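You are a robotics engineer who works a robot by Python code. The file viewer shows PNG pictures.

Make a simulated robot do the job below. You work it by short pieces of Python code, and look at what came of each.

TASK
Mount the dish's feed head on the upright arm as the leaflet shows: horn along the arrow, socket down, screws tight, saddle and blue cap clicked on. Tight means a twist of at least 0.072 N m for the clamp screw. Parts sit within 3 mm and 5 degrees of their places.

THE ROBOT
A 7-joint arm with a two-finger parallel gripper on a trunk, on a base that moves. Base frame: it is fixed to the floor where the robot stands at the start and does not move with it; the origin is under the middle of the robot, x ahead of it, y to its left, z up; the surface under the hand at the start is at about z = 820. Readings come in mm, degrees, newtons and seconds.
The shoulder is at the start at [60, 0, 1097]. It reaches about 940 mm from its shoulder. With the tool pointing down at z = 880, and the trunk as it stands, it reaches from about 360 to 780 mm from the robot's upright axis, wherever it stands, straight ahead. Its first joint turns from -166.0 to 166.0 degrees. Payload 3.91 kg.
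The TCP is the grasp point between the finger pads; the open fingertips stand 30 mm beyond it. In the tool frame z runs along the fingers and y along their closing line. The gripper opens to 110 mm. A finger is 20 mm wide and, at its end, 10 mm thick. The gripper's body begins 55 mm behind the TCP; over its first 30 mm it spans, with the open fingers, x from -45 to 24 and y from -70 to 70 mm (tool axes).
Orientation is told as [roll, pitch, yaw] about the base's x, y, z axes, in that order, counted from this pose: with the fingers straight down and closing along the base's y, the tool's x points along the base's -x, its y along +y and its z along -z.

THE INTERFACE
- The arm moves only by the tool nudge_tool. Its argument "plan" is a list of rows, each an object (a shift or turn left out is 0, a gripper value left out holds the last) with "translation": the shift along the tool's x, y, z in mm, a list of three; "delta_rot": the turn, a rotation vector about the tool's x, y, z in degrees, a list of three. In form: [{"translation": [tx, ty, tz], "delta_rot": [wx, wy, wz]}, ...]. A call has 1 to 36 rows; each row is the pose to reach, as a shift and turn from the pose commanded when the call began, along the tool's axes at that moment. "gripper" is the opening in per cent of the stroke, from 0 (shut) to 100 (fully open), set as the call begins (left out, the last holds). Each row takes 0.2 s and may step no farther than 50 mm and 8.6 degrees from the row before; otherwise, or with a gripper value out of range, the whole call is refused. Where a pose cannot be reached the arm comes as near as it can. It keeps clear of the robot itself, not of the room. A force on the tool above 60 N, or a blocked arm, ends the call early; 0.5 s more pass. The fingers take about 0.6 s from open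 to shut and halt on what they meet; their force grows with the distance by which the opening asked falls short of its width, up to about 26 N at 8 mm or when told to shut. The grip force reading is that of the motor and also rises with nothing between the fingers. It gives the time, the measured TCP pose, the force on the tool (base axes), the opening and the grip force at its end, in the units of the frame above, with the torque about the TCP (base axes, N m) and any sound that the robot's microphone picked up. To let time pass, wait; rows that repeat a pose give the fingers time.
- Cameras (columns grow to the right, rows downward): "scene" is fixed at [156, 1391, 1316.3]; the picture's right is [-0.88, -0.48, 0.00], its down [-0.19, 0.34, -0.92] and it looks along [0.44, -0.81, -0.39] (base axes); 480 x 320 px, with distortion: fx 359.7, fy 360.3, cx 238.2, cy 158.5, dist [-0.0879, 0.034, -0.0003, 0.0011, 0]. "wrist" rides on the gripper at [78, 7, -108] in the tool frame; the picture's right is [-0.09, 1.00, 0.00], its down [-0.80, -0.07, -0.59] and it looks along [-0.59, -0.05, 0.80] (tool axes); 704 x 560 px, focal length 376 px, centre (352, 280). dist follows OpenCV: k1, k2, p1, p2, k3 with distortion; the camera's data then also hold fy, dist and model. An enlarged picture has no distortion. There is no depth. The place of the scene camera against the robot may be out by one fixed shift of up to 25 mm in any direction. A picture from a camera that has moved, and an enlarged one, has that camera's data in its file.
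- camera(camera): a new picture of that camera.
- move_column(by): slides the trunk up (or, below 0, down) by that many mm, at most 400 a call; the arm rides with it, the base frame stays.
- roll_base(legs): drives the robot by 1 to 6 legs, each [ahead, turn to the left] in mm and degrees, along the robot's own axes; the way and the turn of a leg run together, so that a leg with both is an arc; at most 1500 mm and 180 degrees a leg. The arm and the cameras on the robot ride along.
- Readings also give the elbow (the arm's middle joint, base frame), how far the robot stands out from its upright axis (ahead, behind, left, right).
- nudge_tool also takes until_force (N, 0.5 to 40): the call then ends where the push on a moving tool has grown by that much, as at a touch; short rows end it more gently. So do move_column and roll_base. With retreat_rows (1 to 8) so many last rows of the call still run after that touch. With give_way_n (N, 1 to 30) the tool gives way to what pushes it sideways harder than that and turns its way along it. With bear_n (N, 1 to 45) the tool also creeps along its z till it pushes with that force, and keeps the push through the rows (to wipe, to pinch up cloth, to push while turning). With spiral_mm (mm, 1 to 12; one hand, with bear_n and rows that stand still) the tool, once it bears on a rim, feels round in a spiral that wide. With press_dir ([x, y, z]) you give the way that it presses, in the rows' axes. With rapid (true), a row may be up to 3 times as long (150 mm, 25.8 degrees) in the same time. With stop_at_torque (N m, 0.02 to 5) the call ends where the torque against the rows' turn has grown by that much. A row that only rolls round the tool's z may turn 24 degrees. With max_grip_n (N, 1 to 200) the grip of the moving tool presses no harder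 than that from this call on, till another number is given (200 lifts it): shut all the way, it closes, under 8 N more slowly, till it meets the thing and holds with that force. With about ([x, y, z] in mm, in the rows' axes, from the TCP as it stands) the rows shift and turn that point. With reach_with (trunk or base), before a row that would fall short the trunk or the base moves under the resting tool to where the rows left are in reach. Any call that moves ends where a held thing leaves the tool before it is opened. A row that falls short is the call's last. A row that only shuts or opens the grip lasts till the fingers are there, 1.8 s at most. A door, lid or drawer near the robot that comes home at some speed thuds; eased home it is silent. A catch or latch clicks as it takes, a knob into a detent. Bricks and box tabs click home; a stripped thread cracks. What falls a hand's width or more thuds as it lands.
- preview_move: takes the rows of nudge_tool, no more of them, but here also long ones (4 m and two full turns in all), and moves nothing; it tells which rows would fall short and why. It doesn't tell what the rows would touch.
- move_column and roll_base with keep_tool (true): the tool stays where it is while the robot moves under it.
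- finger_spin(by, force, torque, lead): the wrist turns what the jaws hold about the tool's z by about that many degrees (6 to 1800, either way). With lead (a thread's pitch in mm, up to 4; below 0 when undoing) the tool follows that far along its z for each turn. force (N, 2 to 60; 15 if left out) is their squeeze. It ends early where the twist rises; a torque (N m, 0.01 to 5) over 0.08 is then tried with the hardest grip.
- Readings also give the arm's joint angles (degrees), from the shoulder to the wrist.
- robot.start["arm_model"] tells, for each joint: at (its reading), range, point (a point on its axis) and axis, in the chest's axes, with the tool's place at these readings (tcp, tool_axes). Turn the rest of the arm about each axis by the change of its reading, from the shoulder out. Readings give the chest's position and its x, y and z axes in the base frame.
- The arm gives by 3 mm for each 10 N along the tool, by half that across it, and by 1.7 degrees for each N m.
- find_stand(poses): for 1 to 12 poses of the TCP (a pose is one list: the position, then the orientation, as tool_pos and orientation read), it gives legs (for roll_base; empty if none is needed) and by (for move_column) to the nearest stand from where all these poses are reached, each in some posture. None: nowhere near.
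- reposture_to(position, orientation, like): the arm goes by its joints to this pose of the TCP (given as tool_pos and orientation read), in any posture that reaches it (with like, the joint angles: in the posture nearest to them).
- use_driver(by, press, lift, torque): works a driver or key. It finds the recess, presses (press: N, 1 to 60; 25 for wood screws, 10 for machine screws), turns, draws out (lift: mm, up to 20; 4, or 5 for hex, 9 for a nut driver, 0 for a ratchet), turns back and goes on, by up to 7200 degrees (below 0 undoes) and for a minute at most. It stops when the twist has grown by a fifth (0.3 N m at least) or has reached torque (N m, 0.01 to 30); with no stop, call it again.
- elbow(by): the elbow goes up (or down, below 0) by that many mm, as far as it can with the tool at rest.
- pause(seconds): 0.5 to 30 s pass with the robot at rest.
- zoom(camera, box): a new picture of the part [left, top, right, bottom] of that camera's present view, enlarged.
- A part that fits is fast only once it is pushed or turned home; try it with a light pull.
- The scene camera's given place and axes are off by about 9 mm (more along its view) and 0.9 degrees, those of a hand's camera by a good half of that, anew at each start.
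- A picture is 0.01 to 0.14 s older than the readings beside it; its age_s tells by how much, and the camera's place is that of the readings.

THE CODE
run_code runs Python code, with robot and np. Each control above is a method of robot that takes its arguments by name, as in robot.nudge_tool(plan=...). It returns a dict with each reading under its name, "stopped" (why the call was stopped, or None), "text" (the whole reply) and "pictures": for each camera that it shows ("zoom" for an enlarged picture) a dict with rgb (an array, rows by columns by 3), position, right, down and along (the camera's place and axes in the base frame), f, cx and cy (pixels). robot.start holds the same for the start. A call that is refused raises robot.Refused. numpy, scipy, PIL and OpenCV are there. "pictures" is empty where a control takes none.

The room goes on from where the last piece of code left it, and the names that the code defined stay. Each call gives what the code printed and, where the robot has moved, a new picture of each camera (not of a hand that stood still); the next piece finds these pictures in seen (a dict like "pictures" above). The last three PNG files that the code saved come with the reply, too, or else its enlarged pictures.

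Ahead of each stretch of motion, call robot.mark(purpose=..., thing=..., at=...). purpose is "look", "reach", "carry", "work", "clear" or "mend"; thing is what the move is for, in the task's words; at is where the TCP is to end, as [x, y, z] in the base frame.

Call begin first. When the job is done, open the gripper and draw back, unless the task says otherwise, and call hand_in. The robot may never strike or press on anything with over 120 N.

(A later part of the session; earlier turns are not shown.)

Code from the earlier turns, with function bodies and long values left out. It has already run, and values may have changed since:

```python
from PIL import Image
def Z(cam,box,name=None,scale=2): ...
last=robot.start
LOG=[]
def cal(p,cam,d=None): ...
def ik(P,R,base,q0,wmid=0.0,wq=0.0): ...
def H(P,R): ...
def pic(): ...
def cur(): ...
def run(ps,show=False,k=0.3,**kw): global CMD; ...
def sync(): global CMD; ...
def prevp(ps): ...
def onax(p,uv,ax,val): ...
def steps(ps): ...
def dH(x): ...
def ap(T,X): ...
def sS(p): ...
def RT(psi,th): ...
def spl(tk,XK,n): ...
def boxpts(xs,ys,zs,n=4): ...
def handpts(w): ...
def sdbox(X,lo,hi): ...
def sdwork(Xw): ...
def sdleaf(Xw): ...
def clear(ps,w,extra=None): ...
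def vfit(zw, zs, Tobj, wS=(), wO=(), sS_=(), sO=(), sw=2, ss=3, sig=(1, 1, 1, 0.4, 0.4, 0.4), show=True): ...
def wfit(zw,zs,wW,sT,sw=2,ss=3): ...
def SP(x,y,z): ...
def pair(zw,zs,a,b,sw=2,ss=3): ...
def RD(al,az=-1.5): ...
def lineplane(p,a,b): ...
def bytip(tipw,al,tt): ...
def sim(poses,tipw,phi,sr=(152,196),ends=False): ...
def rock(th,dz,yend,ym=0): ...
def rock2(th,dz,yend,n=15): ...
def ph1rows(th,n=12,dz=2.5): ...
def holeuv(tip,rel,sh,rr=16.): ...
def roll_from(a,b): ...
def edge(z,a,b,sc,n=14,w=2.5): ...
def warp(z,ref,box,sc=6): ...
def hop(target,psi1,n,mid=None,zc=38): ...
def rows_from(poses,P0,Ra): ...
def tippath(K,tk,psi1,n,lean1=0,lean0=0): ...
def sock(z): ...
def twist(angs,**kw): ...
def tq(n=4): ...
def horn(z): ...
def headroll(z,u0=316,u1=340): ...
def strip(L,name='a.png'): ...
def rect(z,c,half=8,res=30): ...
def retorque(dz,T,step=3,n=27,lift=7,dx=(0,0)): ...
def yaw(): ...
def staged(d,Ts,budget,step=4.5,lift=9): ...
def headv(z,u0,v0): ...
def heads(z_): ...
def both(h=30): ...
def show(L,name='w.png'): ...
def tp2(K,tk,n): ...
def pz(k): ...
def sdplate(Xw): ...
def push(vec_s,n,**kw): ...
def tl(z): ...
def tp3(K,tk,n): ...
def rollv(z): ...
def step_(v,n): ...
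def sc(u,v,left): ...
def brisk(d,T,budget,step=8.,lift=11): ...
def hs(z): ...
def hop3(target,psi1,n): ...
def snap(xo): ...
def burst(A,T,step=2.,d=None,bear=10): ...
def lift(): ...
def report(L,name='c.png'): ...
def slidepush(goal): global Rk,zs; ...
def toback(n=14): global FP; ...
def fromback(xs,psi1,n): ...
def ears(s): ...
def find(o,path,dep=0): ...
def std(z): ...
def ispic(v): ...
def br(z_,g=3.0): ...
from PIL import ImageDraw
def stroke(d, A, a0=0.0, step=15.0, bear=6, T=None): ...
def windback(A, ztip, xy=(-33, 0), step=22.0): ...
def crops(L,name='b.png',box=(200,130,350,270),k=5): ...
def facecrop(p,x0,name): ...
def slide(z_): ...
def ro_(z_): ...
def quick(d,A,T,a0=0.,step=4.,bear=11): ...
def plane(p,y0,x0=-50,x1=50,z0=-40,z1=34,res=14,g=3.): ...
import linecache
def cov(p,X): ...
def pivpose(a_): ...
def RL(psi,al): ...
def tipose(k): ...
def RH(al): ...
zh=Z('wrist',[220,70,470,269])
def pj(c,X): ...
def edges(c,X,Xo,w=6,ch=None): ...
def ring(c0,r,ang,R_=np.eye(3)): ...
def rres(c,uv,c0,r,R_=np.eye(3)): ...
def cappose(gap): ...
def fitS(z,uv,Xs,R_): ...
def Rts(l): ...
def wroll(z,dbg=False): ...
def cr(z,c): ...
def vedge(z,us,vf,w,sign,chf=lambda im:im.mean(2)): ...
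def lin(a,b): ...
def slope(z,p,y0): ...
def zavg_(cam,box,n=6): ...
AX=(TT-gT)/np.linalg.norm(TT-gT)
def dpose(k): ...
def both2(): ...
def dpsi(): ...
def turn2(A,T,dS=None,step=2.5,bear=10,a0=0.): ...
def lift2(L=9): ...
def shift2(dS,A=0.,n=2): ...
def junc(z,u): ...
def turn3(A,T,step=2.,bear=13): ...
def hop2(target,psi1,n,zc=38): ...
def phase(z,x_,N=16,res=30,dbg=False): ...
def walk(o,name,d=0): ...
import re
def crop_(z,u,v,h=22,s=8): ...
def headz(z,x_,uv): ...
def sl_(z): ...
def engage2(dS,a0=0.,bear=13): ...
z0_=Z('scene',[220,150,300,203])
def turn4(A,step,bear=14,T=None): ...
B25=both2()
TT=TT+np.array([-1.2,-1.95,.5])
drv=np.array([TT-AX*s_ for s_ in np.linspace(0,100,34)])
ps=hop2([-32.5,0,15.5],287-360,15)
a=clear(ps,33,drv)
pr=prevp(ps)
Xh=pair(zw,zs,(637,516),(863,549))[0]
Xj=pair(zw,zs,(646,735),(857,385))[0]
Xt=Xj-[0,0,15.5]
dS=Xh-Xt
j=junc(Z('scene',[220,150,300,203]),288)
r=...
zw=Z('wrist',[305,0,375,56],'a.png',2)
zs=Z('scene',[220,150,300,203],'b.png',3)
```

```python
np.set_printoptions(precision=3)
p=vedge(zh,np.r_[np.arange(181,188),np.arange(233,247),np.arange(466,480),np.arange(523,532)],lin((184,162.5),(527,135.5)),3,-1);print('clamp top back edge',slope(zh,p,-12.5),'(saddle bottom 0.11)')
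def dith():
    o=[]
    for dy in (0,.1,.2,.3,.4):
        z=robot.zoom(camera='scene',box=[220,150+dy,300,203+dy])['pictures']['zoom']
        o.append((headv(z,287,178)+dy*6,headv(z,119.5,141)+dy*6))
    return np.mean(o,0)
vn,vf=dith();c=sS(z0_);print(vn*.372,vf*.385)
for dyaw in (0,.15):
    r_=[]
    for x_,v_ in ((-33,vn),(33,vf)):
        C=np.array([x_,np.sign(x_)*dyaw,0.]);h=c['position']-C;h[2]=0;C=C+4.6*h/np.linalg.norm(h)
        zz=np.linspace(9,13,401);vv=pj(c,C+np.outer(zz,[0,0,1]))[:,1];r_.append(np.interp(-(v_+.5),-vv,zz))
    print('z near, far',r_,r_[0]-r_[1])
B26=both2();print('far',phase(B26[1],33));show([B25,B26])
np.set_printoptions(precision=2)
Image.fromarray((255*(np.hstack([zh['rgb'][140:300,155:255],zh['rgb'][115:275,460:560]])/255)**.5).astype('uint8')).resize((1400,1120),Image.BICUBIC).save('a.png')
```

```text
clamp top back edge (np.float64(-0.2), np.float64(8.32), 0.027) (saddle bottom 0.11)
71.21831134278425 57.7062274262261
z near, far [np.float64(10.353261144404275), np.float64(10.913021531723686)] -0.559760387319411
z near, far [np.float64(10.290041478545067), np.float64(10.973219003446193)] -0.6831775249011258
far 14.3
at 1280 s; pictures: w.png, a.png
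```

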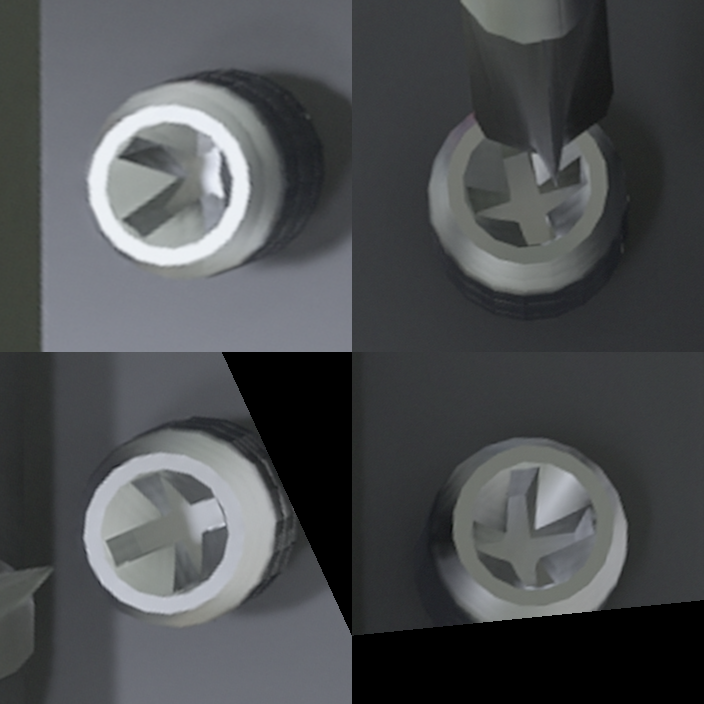

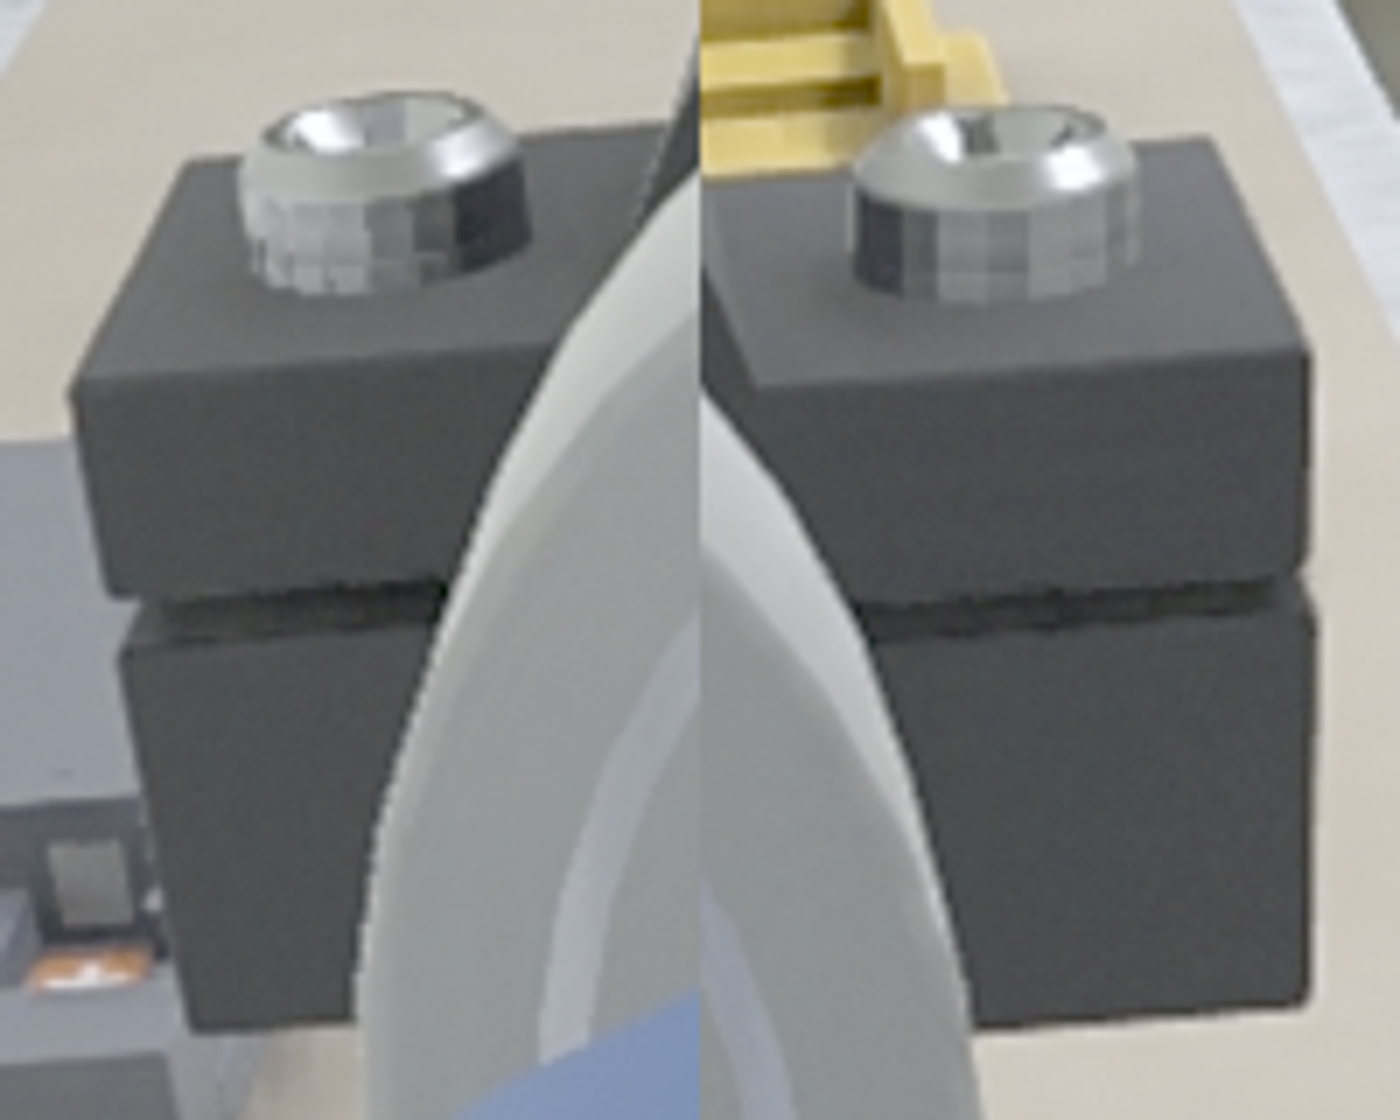

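```python
found=[]
def walk2(o,name,d=0):
    if isinstance(o,dict) and 'rgb' in o and 'f' in o and 'position' in o:
        if o['rgb'].shape[:2]==(560,704) and o['f']>1500: found.append((name,o))
    elif isinstance(o,(list,tuple)) and d<3 and len(o)<200:
        for i,q in enumerate(o): walk2(q,'%s[%d]'%(name,i),d+1)
for k,v in list(globals().items()):
    if k not in('found','allp','LOG','SH','FC'): walk2(v,k)
ims_=[];nm=[]
for n,o in found:
    try:
        if cov(cal(o,'w'),SP(-33,0,12)) and abs(np.array(o['position'])[2]-1250)<120:
            I=Image.fromarray(rect(o,[-33,0,12],half=7,res=14));ImageDraw.Draw(I).text((3,3),n,fill=(255,255,0));ims_.append(np.array(I));nm.append(n)
    except Exception as e: pass
print(nm);ims_=ims_[:28];ims_+=[0*ims_[0]]*(-len(ims_)%7)
Image.fromarray(np.vstack([np.hstack(ims_[i:i+7]) for i in range(0,len(ims_),7)])).save('a.png')
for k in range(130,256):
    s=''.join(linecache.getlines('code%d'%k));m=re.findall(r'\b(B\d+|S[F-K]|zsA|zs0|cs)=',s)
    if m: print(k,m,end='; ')
```

```text
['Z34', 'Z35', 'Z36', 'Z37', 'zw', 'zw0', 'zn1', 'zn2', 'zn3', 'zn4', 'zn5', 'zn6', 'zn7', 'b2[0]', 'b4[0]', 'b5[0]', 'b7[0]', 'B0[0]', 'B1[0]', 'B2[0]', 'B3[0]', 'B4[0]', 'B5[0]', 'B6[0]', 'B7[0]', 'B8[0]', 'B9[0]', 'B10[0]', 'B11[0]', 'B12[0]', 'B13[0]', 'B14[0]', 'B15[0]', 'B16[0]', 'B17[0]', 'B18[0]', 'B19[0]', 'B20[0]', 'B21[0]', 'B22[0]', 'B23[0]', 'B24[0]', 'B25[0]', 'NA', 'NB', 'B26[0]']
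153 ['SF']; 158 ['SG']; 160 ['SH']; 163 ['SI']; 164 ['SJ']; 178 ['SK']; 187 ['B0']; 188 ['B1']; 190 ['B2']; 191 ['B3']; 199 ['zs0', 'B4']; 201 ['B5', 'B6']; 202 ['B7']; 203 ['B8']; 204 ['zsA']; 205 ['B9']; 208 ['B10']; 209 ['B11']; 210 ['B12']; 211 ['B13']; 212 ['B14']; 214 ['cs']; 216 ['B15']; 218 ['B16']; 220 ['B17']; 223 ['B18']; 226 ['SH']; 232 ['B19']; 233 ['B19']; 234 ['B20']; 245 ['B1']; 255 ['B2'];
at 1280 s; pictures: a.png
```

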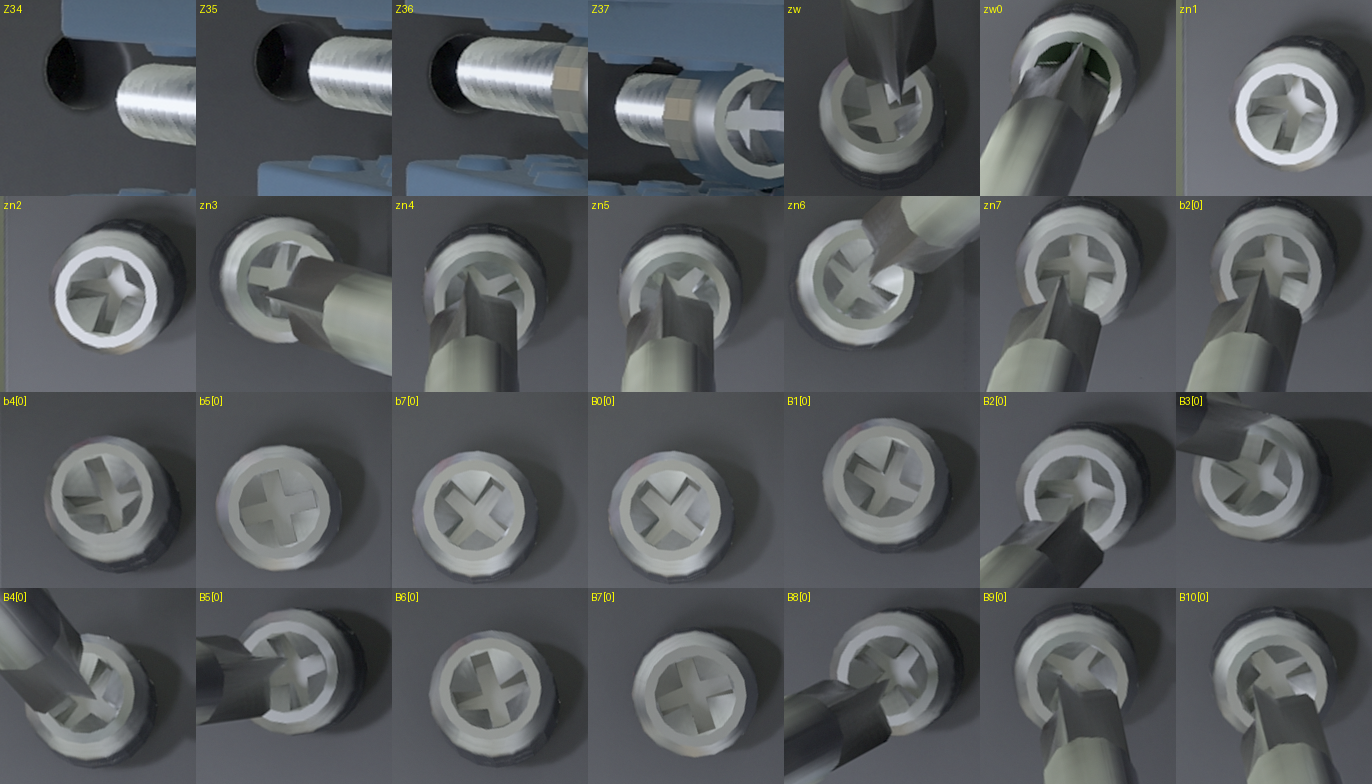

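```python
for n in ('zw0','zn1','zn2','zn3','zn4','zn5','zn6','zn7','b2','b4','b5','b7'):
    o=globals()[n];o=o[0] if isinstance(o,(list,tuple)) else o
    ks_=[k for k in range(120,312) if re.search(r'\b'+n+r'\s*(,\w+)?=',''.join(linecache.getlines('code%d'%k)))]
    d=[np.linalg.norm(ap(H(np.array(l['tool_pos']),np.eye(3)),[0,0,0])-np.array(o['position'])) for l in LOG]
    print(n,ks_,phase(o,-33))
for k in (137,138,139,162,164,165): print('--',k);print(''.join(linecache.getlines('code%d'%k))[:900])
for i in list(range(72,78))+list(range(88,106)): l=LOG[i];print(i,l['t'],l['tool_pos'],l['orientation'][2],l['force'][2],l['ft_torque'][2],(l['stopped'] or '')[:18])
```

```text
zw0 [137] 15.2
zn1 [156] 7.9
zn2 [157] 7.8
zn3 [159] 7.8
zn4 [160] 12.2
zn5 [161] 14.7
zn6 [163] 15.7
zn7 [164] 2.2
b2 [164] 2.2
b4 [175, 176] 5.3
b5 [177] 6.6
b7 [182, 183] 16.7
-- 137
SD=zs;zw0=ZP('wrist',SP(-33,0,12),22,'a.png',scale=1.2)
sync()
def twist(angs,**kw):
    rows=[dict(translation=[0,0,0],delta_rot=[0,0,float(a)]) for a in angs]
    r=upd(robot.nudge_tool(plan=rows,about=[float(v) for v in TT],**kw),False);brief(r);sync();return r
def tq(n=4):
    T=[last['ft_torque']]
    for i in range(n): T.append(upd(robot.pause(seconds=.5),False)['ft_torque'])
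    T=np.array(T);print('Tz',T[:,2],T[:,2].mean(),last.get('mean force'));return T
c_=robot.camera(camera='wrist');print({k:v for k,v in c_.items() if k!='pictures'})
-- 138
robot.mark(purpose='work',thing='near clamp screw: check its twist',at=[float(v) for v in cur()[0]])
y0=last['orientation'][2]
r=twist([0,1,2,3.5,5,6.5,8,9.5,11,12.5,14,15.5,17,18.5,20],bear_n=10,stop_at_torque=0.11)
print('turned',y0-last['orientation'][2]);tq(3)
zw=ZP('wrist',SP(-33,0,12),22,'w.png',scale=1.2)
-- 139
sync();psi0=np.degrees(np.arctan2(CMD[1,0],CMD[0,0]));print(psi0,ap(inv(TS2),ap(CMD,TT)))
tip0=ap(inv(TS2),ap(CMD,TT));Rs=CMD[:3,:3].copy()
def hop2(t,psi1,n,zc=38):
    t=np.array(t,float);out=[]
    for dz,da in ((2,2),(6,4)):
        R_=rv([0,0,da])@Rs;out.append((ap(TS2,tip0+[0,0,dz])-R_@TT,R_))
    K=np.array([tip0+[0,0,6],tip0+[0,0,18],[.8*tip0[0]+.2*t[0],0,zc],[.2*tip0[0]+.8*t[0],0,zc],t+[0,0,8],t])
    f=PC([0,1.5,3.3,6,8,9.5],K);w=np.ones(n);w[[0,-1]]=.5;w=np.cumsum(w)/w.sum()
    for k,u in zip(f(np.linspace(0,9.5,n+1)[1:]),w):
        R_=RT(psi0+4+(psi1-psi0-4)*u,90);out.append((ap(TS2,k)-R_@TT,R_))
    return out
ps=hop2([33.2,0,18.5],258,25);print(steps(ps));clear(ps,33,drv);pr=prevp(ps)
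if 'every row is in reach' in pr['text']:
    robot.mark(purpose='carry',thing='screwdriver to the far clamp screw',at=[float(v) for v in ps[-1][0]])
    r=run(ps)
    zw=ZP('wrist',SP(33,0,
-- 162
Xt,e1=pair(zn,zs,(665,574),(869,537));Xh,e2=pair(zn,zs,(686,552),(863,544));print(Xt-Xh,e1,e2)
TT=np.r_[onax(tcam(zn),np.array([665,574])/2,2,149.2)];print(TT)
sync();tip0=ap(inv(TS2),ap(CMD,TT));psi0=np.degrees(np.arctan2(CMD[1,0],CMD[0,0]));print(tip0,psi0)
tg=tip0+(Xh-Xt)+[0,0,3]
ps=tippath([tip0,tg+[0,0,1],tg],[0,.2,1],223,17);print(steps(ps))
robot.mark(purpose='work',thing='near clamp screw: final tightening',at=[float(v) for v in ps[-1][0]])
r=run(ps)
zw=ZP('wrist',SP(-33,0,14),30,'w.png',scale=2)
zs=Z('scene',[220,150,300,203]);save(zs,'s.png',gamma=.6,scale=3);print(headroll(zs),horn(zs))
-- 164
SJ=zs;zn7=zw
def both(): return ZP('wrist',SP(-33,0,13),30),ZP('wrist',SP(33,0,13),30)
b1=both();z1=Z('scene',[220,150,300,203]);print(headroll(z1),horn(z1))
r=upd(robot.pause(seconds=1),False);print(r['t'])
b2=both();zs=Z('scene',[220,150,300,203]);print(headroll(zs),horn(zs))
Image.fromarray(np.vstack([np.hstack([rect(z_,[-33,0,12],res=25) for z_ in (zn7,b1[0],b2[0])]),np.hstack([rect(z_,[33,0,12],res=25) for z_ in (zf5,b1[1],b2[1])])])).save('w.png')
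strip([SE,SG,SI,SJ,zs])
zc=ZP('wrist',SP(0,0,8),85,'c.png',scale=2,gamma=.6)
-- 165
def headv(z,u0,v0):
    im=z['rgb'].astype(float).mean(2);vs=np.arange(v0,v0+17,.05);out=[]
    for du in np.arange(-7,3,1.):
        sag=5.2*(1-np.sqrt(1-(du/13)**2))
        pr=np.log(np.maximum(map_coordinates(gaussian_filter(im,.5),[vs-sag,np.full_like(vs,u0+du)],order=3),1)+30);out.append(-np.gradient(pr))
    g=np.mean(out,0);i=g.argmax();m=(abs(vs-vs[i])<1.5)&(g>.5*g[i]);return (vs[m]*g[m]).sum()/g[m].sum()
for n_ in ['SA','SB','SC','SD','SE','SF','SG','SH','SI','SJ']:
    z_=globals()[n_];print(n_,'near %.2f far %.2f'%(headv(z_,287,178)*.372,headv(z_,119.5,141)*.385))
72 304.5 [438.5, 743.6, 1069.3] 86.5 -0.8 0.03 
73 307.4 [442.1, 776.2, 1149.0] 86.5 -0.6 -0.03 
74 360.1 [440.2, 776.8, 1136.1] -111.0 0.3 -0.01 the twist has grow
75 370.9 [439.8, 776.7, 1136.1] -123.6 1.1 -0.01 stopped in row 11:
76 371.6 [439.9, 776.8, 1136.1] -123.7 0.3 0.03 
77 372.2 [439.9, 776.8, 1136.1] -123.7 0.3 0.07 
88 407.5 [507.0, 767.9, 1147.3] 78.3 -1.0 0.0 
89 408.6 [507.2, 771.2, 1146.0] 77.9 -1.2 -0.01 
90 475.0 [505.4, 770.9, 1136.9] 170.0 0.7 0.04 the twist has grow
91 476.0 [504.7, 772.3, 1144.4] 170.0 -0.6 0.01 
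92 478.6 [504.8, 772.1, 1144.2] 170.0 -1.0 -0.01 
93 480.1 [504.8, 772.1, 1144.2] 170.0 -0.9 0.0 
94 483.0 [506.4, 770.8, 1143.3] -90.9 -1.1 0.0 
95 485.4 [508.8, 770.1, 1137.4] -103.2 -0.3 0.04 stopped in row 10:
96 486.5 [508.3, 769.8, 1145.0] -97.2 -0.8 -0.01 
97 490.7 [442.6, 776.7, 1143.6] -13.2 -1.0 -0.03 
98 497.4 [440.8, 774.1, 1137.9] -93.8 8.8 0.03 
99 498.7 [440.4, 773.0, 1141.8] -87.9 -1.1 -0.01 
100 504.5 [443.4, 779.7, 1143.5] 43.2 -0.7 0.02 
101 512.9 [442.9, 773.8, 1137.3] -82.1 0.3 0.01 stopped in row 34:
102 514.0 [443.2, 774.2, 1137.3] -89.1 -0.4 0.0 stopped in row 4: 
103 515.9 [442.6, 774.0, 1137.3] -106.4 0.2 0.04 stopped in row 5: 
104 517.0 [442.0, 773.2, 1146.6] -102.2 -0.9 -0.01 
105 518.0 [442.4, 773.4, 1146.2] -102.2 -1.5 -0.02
at 1280 s; pictures: none, as the robot has not moved
```

```python
Xh=pair(zw,zs,(687,391),(863,549))[0];Xj=pair(zw,zs,(663,733),(862,376))[0];Xt=Xj-[0,0,15.5];dS=Xh-Xt;print(dS)
TT=TT+np.array([0,.5,0])
r=engage2(dS,0.,bear=15)
j=junc(Z('scene',[220,150,300,203]),288);print(j)
if j>449:
    r,z=turn4(28,1.5,15,T=.32)
    if r['stopped']: r,z=turn4(9,1.5,15,T=round(.33-min(.12,max(0,r['ft_torque'][2])),2))
lift2()
zw=Z('wrist',[305,0,375,56],'a.png',2);zs=Z('scene',[220,150,300,203],'b.png',3);print(dpsi(),headroll(zs,306,345),heads(zs),last['joint angles'])
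B27=both2();print('near (was 7.3)',phase(zw,-33),'far (was 14.3)',phase(B27[1],33));show([B26,B27])
```

```text
[-0.53  0.25 -5.56]
engage 1281.4 [-1.2, 0.1, 13.9] [0.12, 0.05, 0.07] None None psi 277.2 tip [-31.36   0.55   7.83]
457.5
T 0.32 turned 1.1 psi 276.0 1283.1 [-0.8, -0.1, 0.9] [0.05, 0.13, 0.05] stopped in row 2:  None roll 4.65  slide -2.65 near 71.21 far 57.68 304.5 457.5
T 0.28 turned -0.1 psi 276.1 1285.0 [-1.0, 0.7, 1.2] [-0.05, 0.12, 0.03] stopped in row 2:  None roll 4.42  slide -2.58 near 71.24 far 57.68 304.5 457.5
lift 1286.5 [0.3, -0.4, -0.7] None
275.9587333441041 roll 4.52  slide -2.64 near 71.26 far 57.68 [44.1, -22.2, 35.4, 111.6, 34.2, 93.5, -109.7]
near (was 7.3) 5.7 far (was 14.3) 9.6
at 1286 s; hardest press of base, trunk or arm so far: 46 N; pictures: scene, wrist, a.png, b.png, w.png
```

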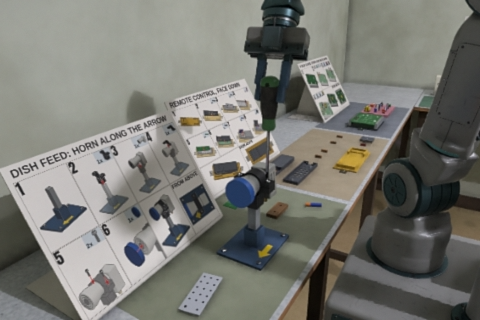

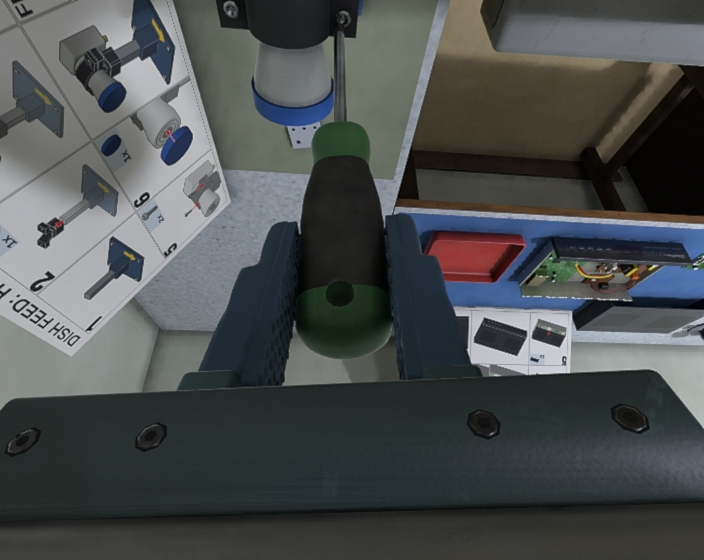

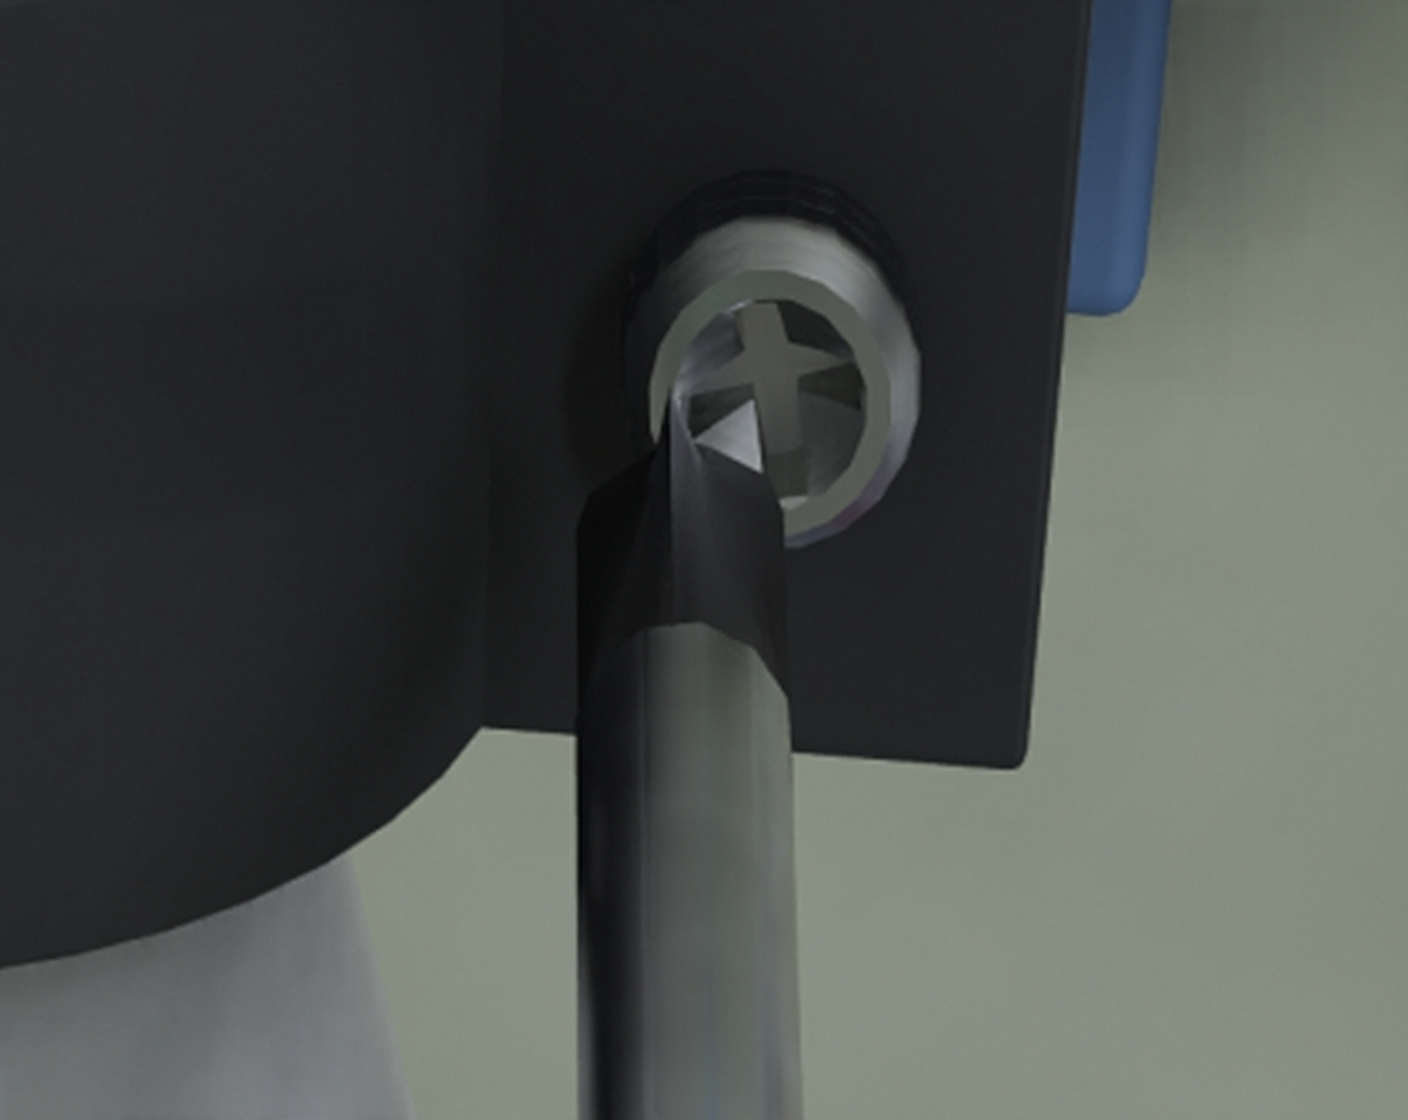

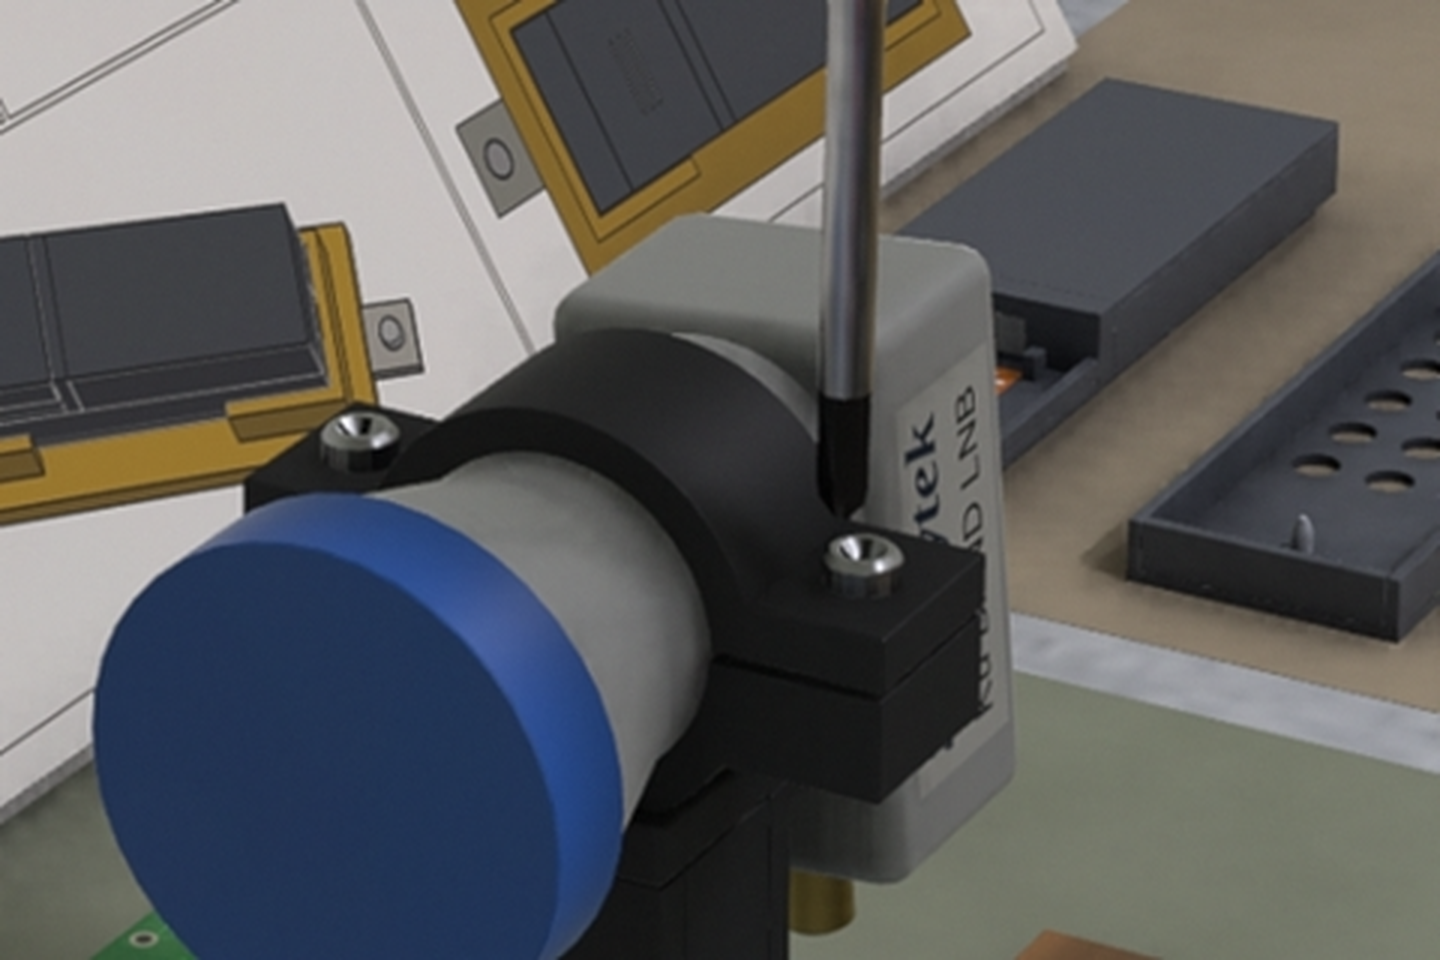

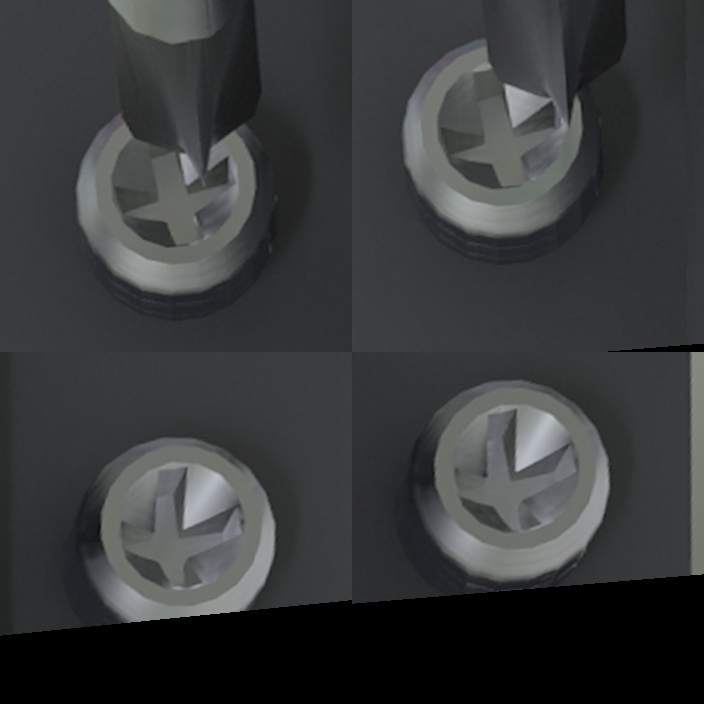

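```python
for l in LOG[-10:]: print(l['t'],l['joint angles'],l['elbow'],l['force'],l['chest position'],l['robot x, y, heading'],l['stands out'])
print(LOG[-3]['text'][-300:]);print(LOG[-1]['text'][-200:])
z=Z('scene',[300,0,480,120],'a.png',2.5,) 
z=Z('scene',[270,180,480,320],'b.png',2.5)
Image.fromarray(robot.start['pictures']['scene']['rgb']).resize((1200,800),Image.BICUBIC).save('c.png')
```

```text
1266.0 [52.2, -22.1, 42.8, 109.4, 33.4, 98.4, -120.6] [120.0, 775.9, 1349.5] [-0.5, 0.2, -1.1] [105.3, 665.7, 989.3] [107.8, 664.5, -2.4] [404.0, 257.0, 277.0, 258.0]
1267.3 [45.9, -12.1, 47.1, 103.6, 23.2, 101.2, -138.8] [148.0, 722.3, 1366.9] [0.0, -0.3, -1.9] [105.3, 665.5, 989.5] [107.8, 664.5, -2.4] [446.0, 257.0, 277.0, 258.0]
1268.8 [45.3, -12.4, 47.0, 104.9, 23.5, 100.1, -138.7] [149.3, 727.2, 1365.2] [0.6, 0.7, 12.3] [104.8, 665.5, 989.4] [107.8, 664.5, -2.4] [443.0, 257.0, 277.0, 258.0]
1271.4 [46.2, -15.0, 44.8, 106.6, 26.6, 98.9, -132.4] [137.1, 733.3, 1363.5] [-0.3, 0.1, 1.4] [105.0, 665.7, 989.2] [107.8, 664.5, -2.4] [431.0, 257.0, 277.0, 258.0]
1278.6 [42.8, -22.0, 35.3, 112.5, 33.5, 92.7, -110.0] [102.3, 762.4, 1353.2] [-0.1, -0.5, 0.0] [105.1, 665.6, 989.4] [107.8, 664.5, -2.4] [393.0, 257.0, 277.0, 258.0]
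1279.9 [42.6, -21.9, 35.2, 110.9, 33.0, 93.8, -109.0] [100.0, 759.7, 1354.5] [0.6, 0.7, -1.1] [105.3, 665.7, 989.7] [107.8, 664.5, -2.4] [393.0, 257.0, 277.0, 258.0]
1281.4 [44.7, -22.7, 36.5, 112.6, 34.0, 93.0, -110.8] [100.6, 766.2, 1350.9] [-1.2, 0.1, 13.9] [105.7, 666.3, 988.1] [107.8, 664.5, -2.4] [392.0, 257.0, 277.0, 258.0]
1283.1 [50.6, -24.4, 39.4, 112.5, 35.9, 94.9, -112.4] [106.6, 782.1, 1345.3] [-0.8, -0.1, 0.9] [105.8, 666.1, 987.7] [107.8, 664.5, -2.4] [392.0, 257.0, 277.0, 258.0]
1285.0 [44.3, -22.4, 35.5, 112.7, 34.3, 93.0, -110.3] [102.7, 762.6, 1349.7] [-1.0, 0.7, 1.2] [105.7, 666.1, 987.6] [107.8, 664.5, -2.4] [392.0, 257.0, 277.0, 258.0]
1286.5 [44.1, -22.2, 35.4, 111.6, 34.2, 93.5, -109.7] [100.5, 762.7, 1351.7] [0.3, -0.4, -0.7] [105.9, 666.3, 987.8] [107.8, 664.5, -2.4] [394.0, 257.0, 277.0, 258.0]
]
chest position: [105.8, 666.1, 987.7]
chest axes: [[0.9994, -0.0343, 0.0001], [0.0343, 0.9994, 0.0], [-0.0001, 0.0, 1.0]]
hardest press of base, trunk or arm so far: 46 N
stops so far: 2
stopped in row 2: the arm was blocked (forearm on the robot's body); the commanded pose is now the measured one
002], [0.0, 0.0002, 1.0]]
hardest press of base, trunk or arm so far: 46 N
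stops so far: 4
stopped in row 2: the arm was blocked (arm near the robot's body); the commanded pose is now the measured one
Traceback (most recent call last):
  File "code382", line 3, in <module>
    z=Z('scene',[300,0,480,120],'a.png',2.5,)
  File "code2", line 5, in Z
    im=Image.fromarray(z['rgb']); im=im.resize((im.width*scale,im.height*scale),Image.LANCZOS); im.save(name)
                                     ~~~~~~~~~^^^^^^^^^^^^^^^^^^^^^^^^^^^^^^^^^^^^^^^^^^^^^^^^
TypeError: 'float' object cannot be interpreted as an integer
at 1286 s; hardest press of base, trunk or arm so far: 46 N; pictures: 2856_zoom.png
```

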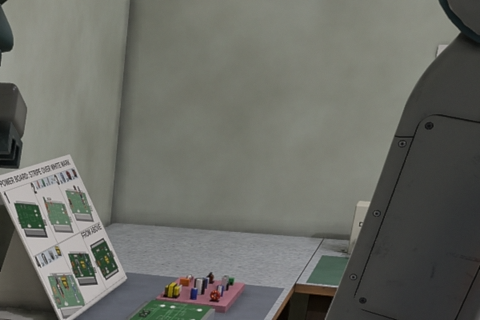

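```python
import inspect
for l in LOG[-40:]:
    tx=l['text']
    print(l['t'],np.round(l['joint angles']),np.round(l['elbow']),[s for s in tx.split('\n') if 'leant' in s or s.startswith('stopped')])
p=robot.camera(camera='scene')['pictures']['scene'];Image.fromarray(p['rgb']).resize((1440,960),Image.LANCZOS).save('a.png')
print([ (l['t'],s) for l in LOG for s in l['text'].split('\n') if 'leant' in s])
```

```text
1200.8 [-76. -23. -49. 109.  -2.  70. -44.] [ 159.  536. 1350.] ['stopped in row 3: the torque grew by the amount asked; the commanded pose is now the measured one']
1201.9 [-76. -23. -49. 108.  -2.  71. -44.] [ 159.  533. 1348.] []
1204.3 [-89. -31. -52. 108.  -3.  84. -71.] [ 187.  489. 1327.] []
1205.7 [-90. -31. -53. 109.  -3.  83. -73.] [ 188.  489. 1328.] []
1209.6 [-76. -30. -43. 113.  -3.  76. -54.] [ 145.  496. 1333.] ['stopped in row 9: the torque grew by the amount asked; the commanded pose is now the measured one']
1210.8 [-76. -29. -42. 112.  -2.  77. -53.] [ 147.  501. 1334.] []
1212.4 [-76. -30. -42. 114.  -2.  76. -54.] [ 144.  496. 1330.] []
1218.0 [-61. -30. -29. 118.  -4.  69. -29.] [ 101.  517. 1336.] ['stopped in row 15: the torque grew by the amount asked; the commanded pose is now the measured one']
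1219.3 [-60. -30. -28. 118.  -4.  68. -27.] [  98.  520. 1334.] ['stopped in row 4: the torque grew by the amount asked; the commanded pose is now the measured one']
1220.4 [-60. -30. -28. 117.  -4.  69. -27.] [  98.  520. 1334.] []
1221.8 [-60. -30. -28. 119.  -4.  68. -28.] [  93.  516. 1332.] []
1229.4 [-44. -28. -12. 120.  -9.  65.   6.] [  61.  558. 1343.] []
1230.5 [-44. -28. -11. 120.  -9.  66.   6.] [  62.  562. 1338.] []
1232.0 [-44. -29. -11. 121.  -9.  64.   5.] [  55.  558. 1337.] []
1234.2 [-41. -28.  -8. 120. -10.  65.  13.] [  54.  570. 1342.] []
1236.6 [-37. -27.  -5. 120. -11.  66.  21.] [  52.  580. 1340.] []
1238.7 [-34. -26.  -1. 120. -13.  66.  29.] [  49.  594. 1345.] []
1241.1 [-32. -26.   2. 120. -14.  68.  37.] [  49.  602. 1347.] []
1242.7 [-31. -25.   2. 118. -14.  69.  37.] [  56.  603. 1351.] []
1245.3 [-55. -15. -36. 107.   8.  71. -51.] [ 142.  594. 1366.] []
1246.3 [-57. -14. -40. 106.  10.  74. -62.] [ 149.  599. 1367.] []
1247.7 [-57. -14. -40. 107.  10.  73. -63.] [ 149.  597. 1365.] []
1249.2 [-56. -14. -39. 107.  10.  73. -61.] [ 148.  598. 1364.] ['stopped in row 3: the torque grew by the amount asked; the commanded pose is now the measured one']
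1250.7 [-56. -15. -38. 108.  10.  72. -59.] [ 148.  595. 1363.] ['stopped in row 4: the torque grew by the amount asked; the commanded pose is now the measured one']
1251.8 [-55. -15. -38. 106.  10.  73. -59.] [ 141.  595. 1363.] []
1253.5 [-55. -15. -38. 108.  10.  71. -59.] [ 141.  594. 1361.] []
1256.5 [ -60.   -2.  -52.   98.   20.   91. -112.] [ 196.  657. 1373.] []
1259.2 [ -54.   10.  -48.   89.   16.  106. -158.] [ 244.  716. 1359.] []
1261.7 [  26.   16.   61.   85.  -12.  111. -174.] [ 287.  634. 1350.] []
1262.6 [  28.   17.   65.   83.  -13.  113. -172.] [ 292.  631. 1348.] []
1266.0 [  52.  -22.   43.  109.   33.   98. -121.] [ 120.  776. 1350.] []
1267.3 [  46.  -12.   47.  104.   23.  101. -139.] [ 148.  722. 1367.] []
1268.8 [  45.  -12.   47.  105.   24.  100. -139.] [ 149.  727. 1365.] []
1271.4 [  46.  -15.   45.  107.   27.   99. -132.] [ 137.  733. 1364.] ['stopped in row 7: the torque grew by the amount asked; the commanded pose is now the measured one']
1278.6 [  43.  -22.   35.  112.   34.   93. -110.] [ 102.  762. 1353.] ['the forearm leant on something, up to 41 N', 'stopped in row 18: the arm was blocked; the commanded pose is now the measured one']
1279.9 [  43.  -22.   35.  111.   33.   94. -109.] [ 100.  760. 1354.] ['the forearm leant on something, up to 13 N']
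1281.4 [  45.  -23.   36.  113.   34.   93. -111.] [ 101.  766. 1351.] ['the forearm leant on something, up to 42 N']
1283.1 [  51.  -24.   39.  112.   36.   95. -112.] [ 107.  782. 1345.] ['the forearm leant on something, up to 53 N', "stopped in row 2: the arm was blocked (forearm on the robot's body); the commanded pose is now the measured one"]
1285.0 [  44.  -22.   36.  113.   34.   93. -110.] [ 103.  763. 1350.] ['the forearm leant on something, up to 25 N', 'stopped in row 2: the arm was blocked; the commanded pose is now the measured one']
1286.5 [  44.  -22.   35.  112.   34.   94. -110.] [ 100.  763. 1352.] ["stopped in row 2: the arm was blocked (arm near the robot's body); the commanded pose is now the measured one"]
[(1278.6, 'the forearm leant on something, up to 41 N'), (1279.9, 'the forearm leant on something, up to 13 N'), (1281.4, 'the forearm leant on something, up to 42 N'), (1283.1, 'the forearm leant on something, up to 53 N'), (1285.0, 'the forearm leant on something, up to 25 N')]
at 1286 s; hardest press of base, trunk or arm so far: 46 N; pictures: a.png
```

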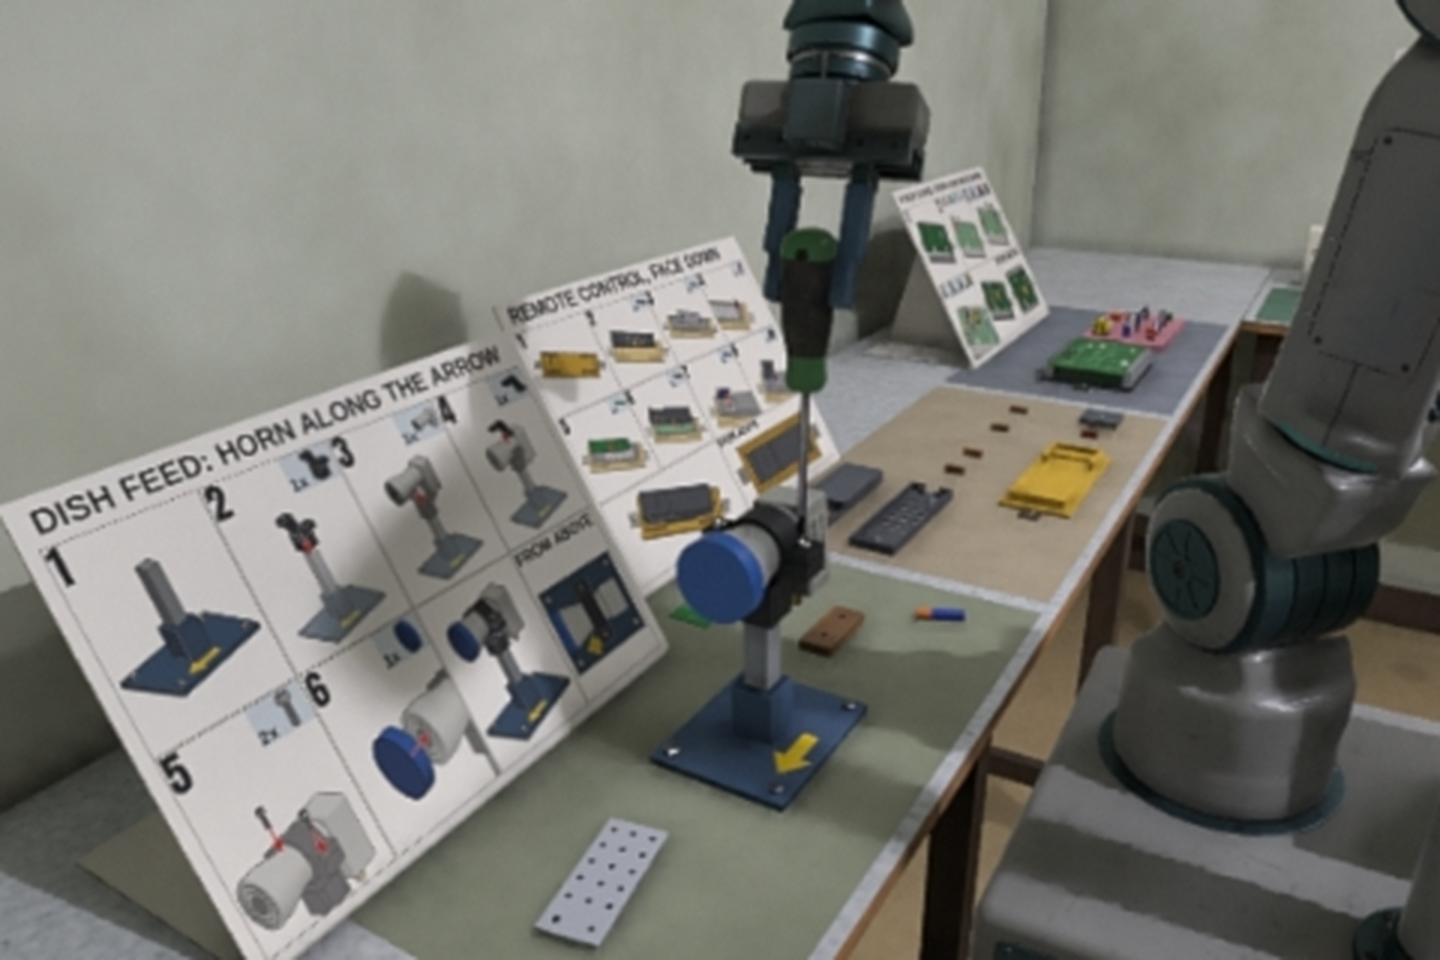

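```python
c=cal(p,'s')
for zz in (900,930,960):
    print(zz,'arm base',onax(c,np.array([1222,762])/3,2,zz),'mast',onax(c,np.array([1440,945])/3,2,zz),onax(c,np.array([1355,945])/3,2,zz))
prev=None
for l in LOG:
    k=(round(l['chest position'][2]/20)*20,tuple(np.round(np.array(l['robot x, y, heading'])/5)*5))
    if k!=prev: print(l['t'],l['chest position'],l['robot x, y, heading']);prev=k
P,R=cur();q=np.array(last['joint angles'])
for cz in (988,950,900,850):
    s=ik(P,R,(105.2,666.5,-1.97,cz),q,wq=.02);q=s[0];print(cz,np.round(s[0]),round(s[1],1),np.round(s[2][[1,3,5]]).tolist())
for l in LOG[-40:]:
    R_=RPY2R(l['orientation']) if 'RPY2R' in globals() else None
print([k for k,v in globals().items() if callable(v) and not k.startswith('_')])
```

```text
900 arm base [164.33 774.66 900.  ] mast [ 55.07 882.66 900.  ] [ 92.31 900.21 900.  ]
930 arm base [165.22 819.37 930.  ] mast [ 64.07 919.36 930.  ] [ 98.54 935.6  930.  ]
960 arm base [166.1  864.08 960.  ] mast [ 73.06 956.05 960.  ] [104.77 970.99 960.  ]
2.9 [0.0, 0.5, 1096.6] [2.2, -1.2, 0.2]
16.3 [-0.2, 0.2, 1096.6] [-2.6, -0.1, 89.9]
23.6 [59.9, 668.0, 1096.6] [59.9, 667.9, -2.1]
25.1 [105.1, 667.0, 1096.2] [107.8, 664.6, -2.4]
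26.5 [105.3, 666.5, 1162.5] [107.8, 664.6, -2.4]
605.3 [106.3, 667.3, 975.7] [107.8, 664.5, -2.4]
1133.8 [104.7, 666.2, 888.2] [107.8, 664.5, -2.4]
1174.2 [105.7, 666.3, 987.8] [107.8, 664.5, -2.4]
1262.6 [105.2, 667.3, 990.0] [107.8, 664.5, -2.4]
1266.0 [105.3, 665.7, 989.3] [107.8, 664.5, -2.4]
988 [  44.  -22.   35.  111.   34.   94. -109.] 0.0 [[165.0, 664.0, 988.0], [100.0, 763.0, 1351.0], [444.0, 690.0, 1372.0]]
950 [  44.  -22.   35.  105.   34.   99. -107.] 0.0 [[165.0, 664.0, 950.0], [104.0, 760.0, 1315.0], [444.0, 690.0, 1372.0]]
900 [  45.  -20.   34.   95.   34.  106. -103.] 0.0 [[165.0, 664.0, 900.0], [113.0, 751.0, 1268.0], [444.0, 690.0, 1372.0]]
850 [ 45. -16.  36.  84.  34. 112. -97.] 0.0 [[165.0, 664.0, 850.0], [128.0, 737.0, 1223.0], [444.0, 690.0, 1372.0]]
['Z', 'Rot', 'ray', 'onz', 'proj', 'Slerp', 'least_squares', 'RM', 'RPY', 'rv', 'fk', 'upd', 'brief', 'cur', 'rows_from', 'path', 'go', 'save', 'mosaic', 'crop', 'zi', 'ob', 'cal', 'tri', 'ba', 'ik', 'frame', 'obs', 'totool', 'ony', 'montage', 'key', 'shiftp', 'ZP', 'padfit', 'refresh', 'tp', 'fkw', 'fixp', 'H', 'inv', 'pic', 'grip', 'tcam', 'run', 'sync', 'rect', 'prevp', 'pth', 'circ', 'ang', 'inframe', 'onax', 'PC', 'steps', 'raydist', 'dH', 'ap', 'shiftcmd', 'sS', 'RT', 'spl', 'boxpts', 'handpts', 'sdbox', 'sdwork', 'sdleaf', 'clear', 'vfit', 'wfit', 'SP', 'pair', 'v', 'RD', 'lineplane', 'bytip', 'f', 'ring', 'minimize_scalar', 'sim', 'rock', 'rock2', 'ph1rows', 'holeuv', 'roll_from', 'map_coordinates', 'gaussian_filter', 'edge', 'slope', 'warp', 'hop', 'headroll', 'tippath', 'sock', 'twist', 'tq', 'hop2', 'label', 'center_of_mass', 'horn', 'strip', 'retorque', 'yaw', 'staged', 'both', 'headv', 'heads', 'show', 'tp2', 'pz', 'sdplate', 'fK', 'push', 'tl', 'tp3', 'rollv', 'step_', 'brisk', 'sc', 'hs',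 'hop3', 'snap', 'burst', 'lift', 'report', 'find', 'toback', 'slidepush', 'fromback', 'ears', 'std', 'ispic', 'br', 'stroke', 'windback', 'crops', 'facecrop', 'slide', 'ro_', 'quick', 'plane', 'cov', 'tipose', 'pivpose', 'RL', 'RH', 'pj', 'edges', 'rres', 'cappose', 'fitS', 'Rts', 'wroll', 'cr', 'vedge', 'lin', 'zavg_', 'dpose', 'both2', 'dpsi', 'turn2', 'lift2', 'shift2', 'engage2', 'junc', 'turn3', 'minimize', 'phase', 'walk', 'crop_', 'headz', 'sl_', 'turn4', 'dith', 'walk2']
at 1286 s; hardest press of base, trunk or arm so far: 46 N; pictures: none, as the robot has not moved
```

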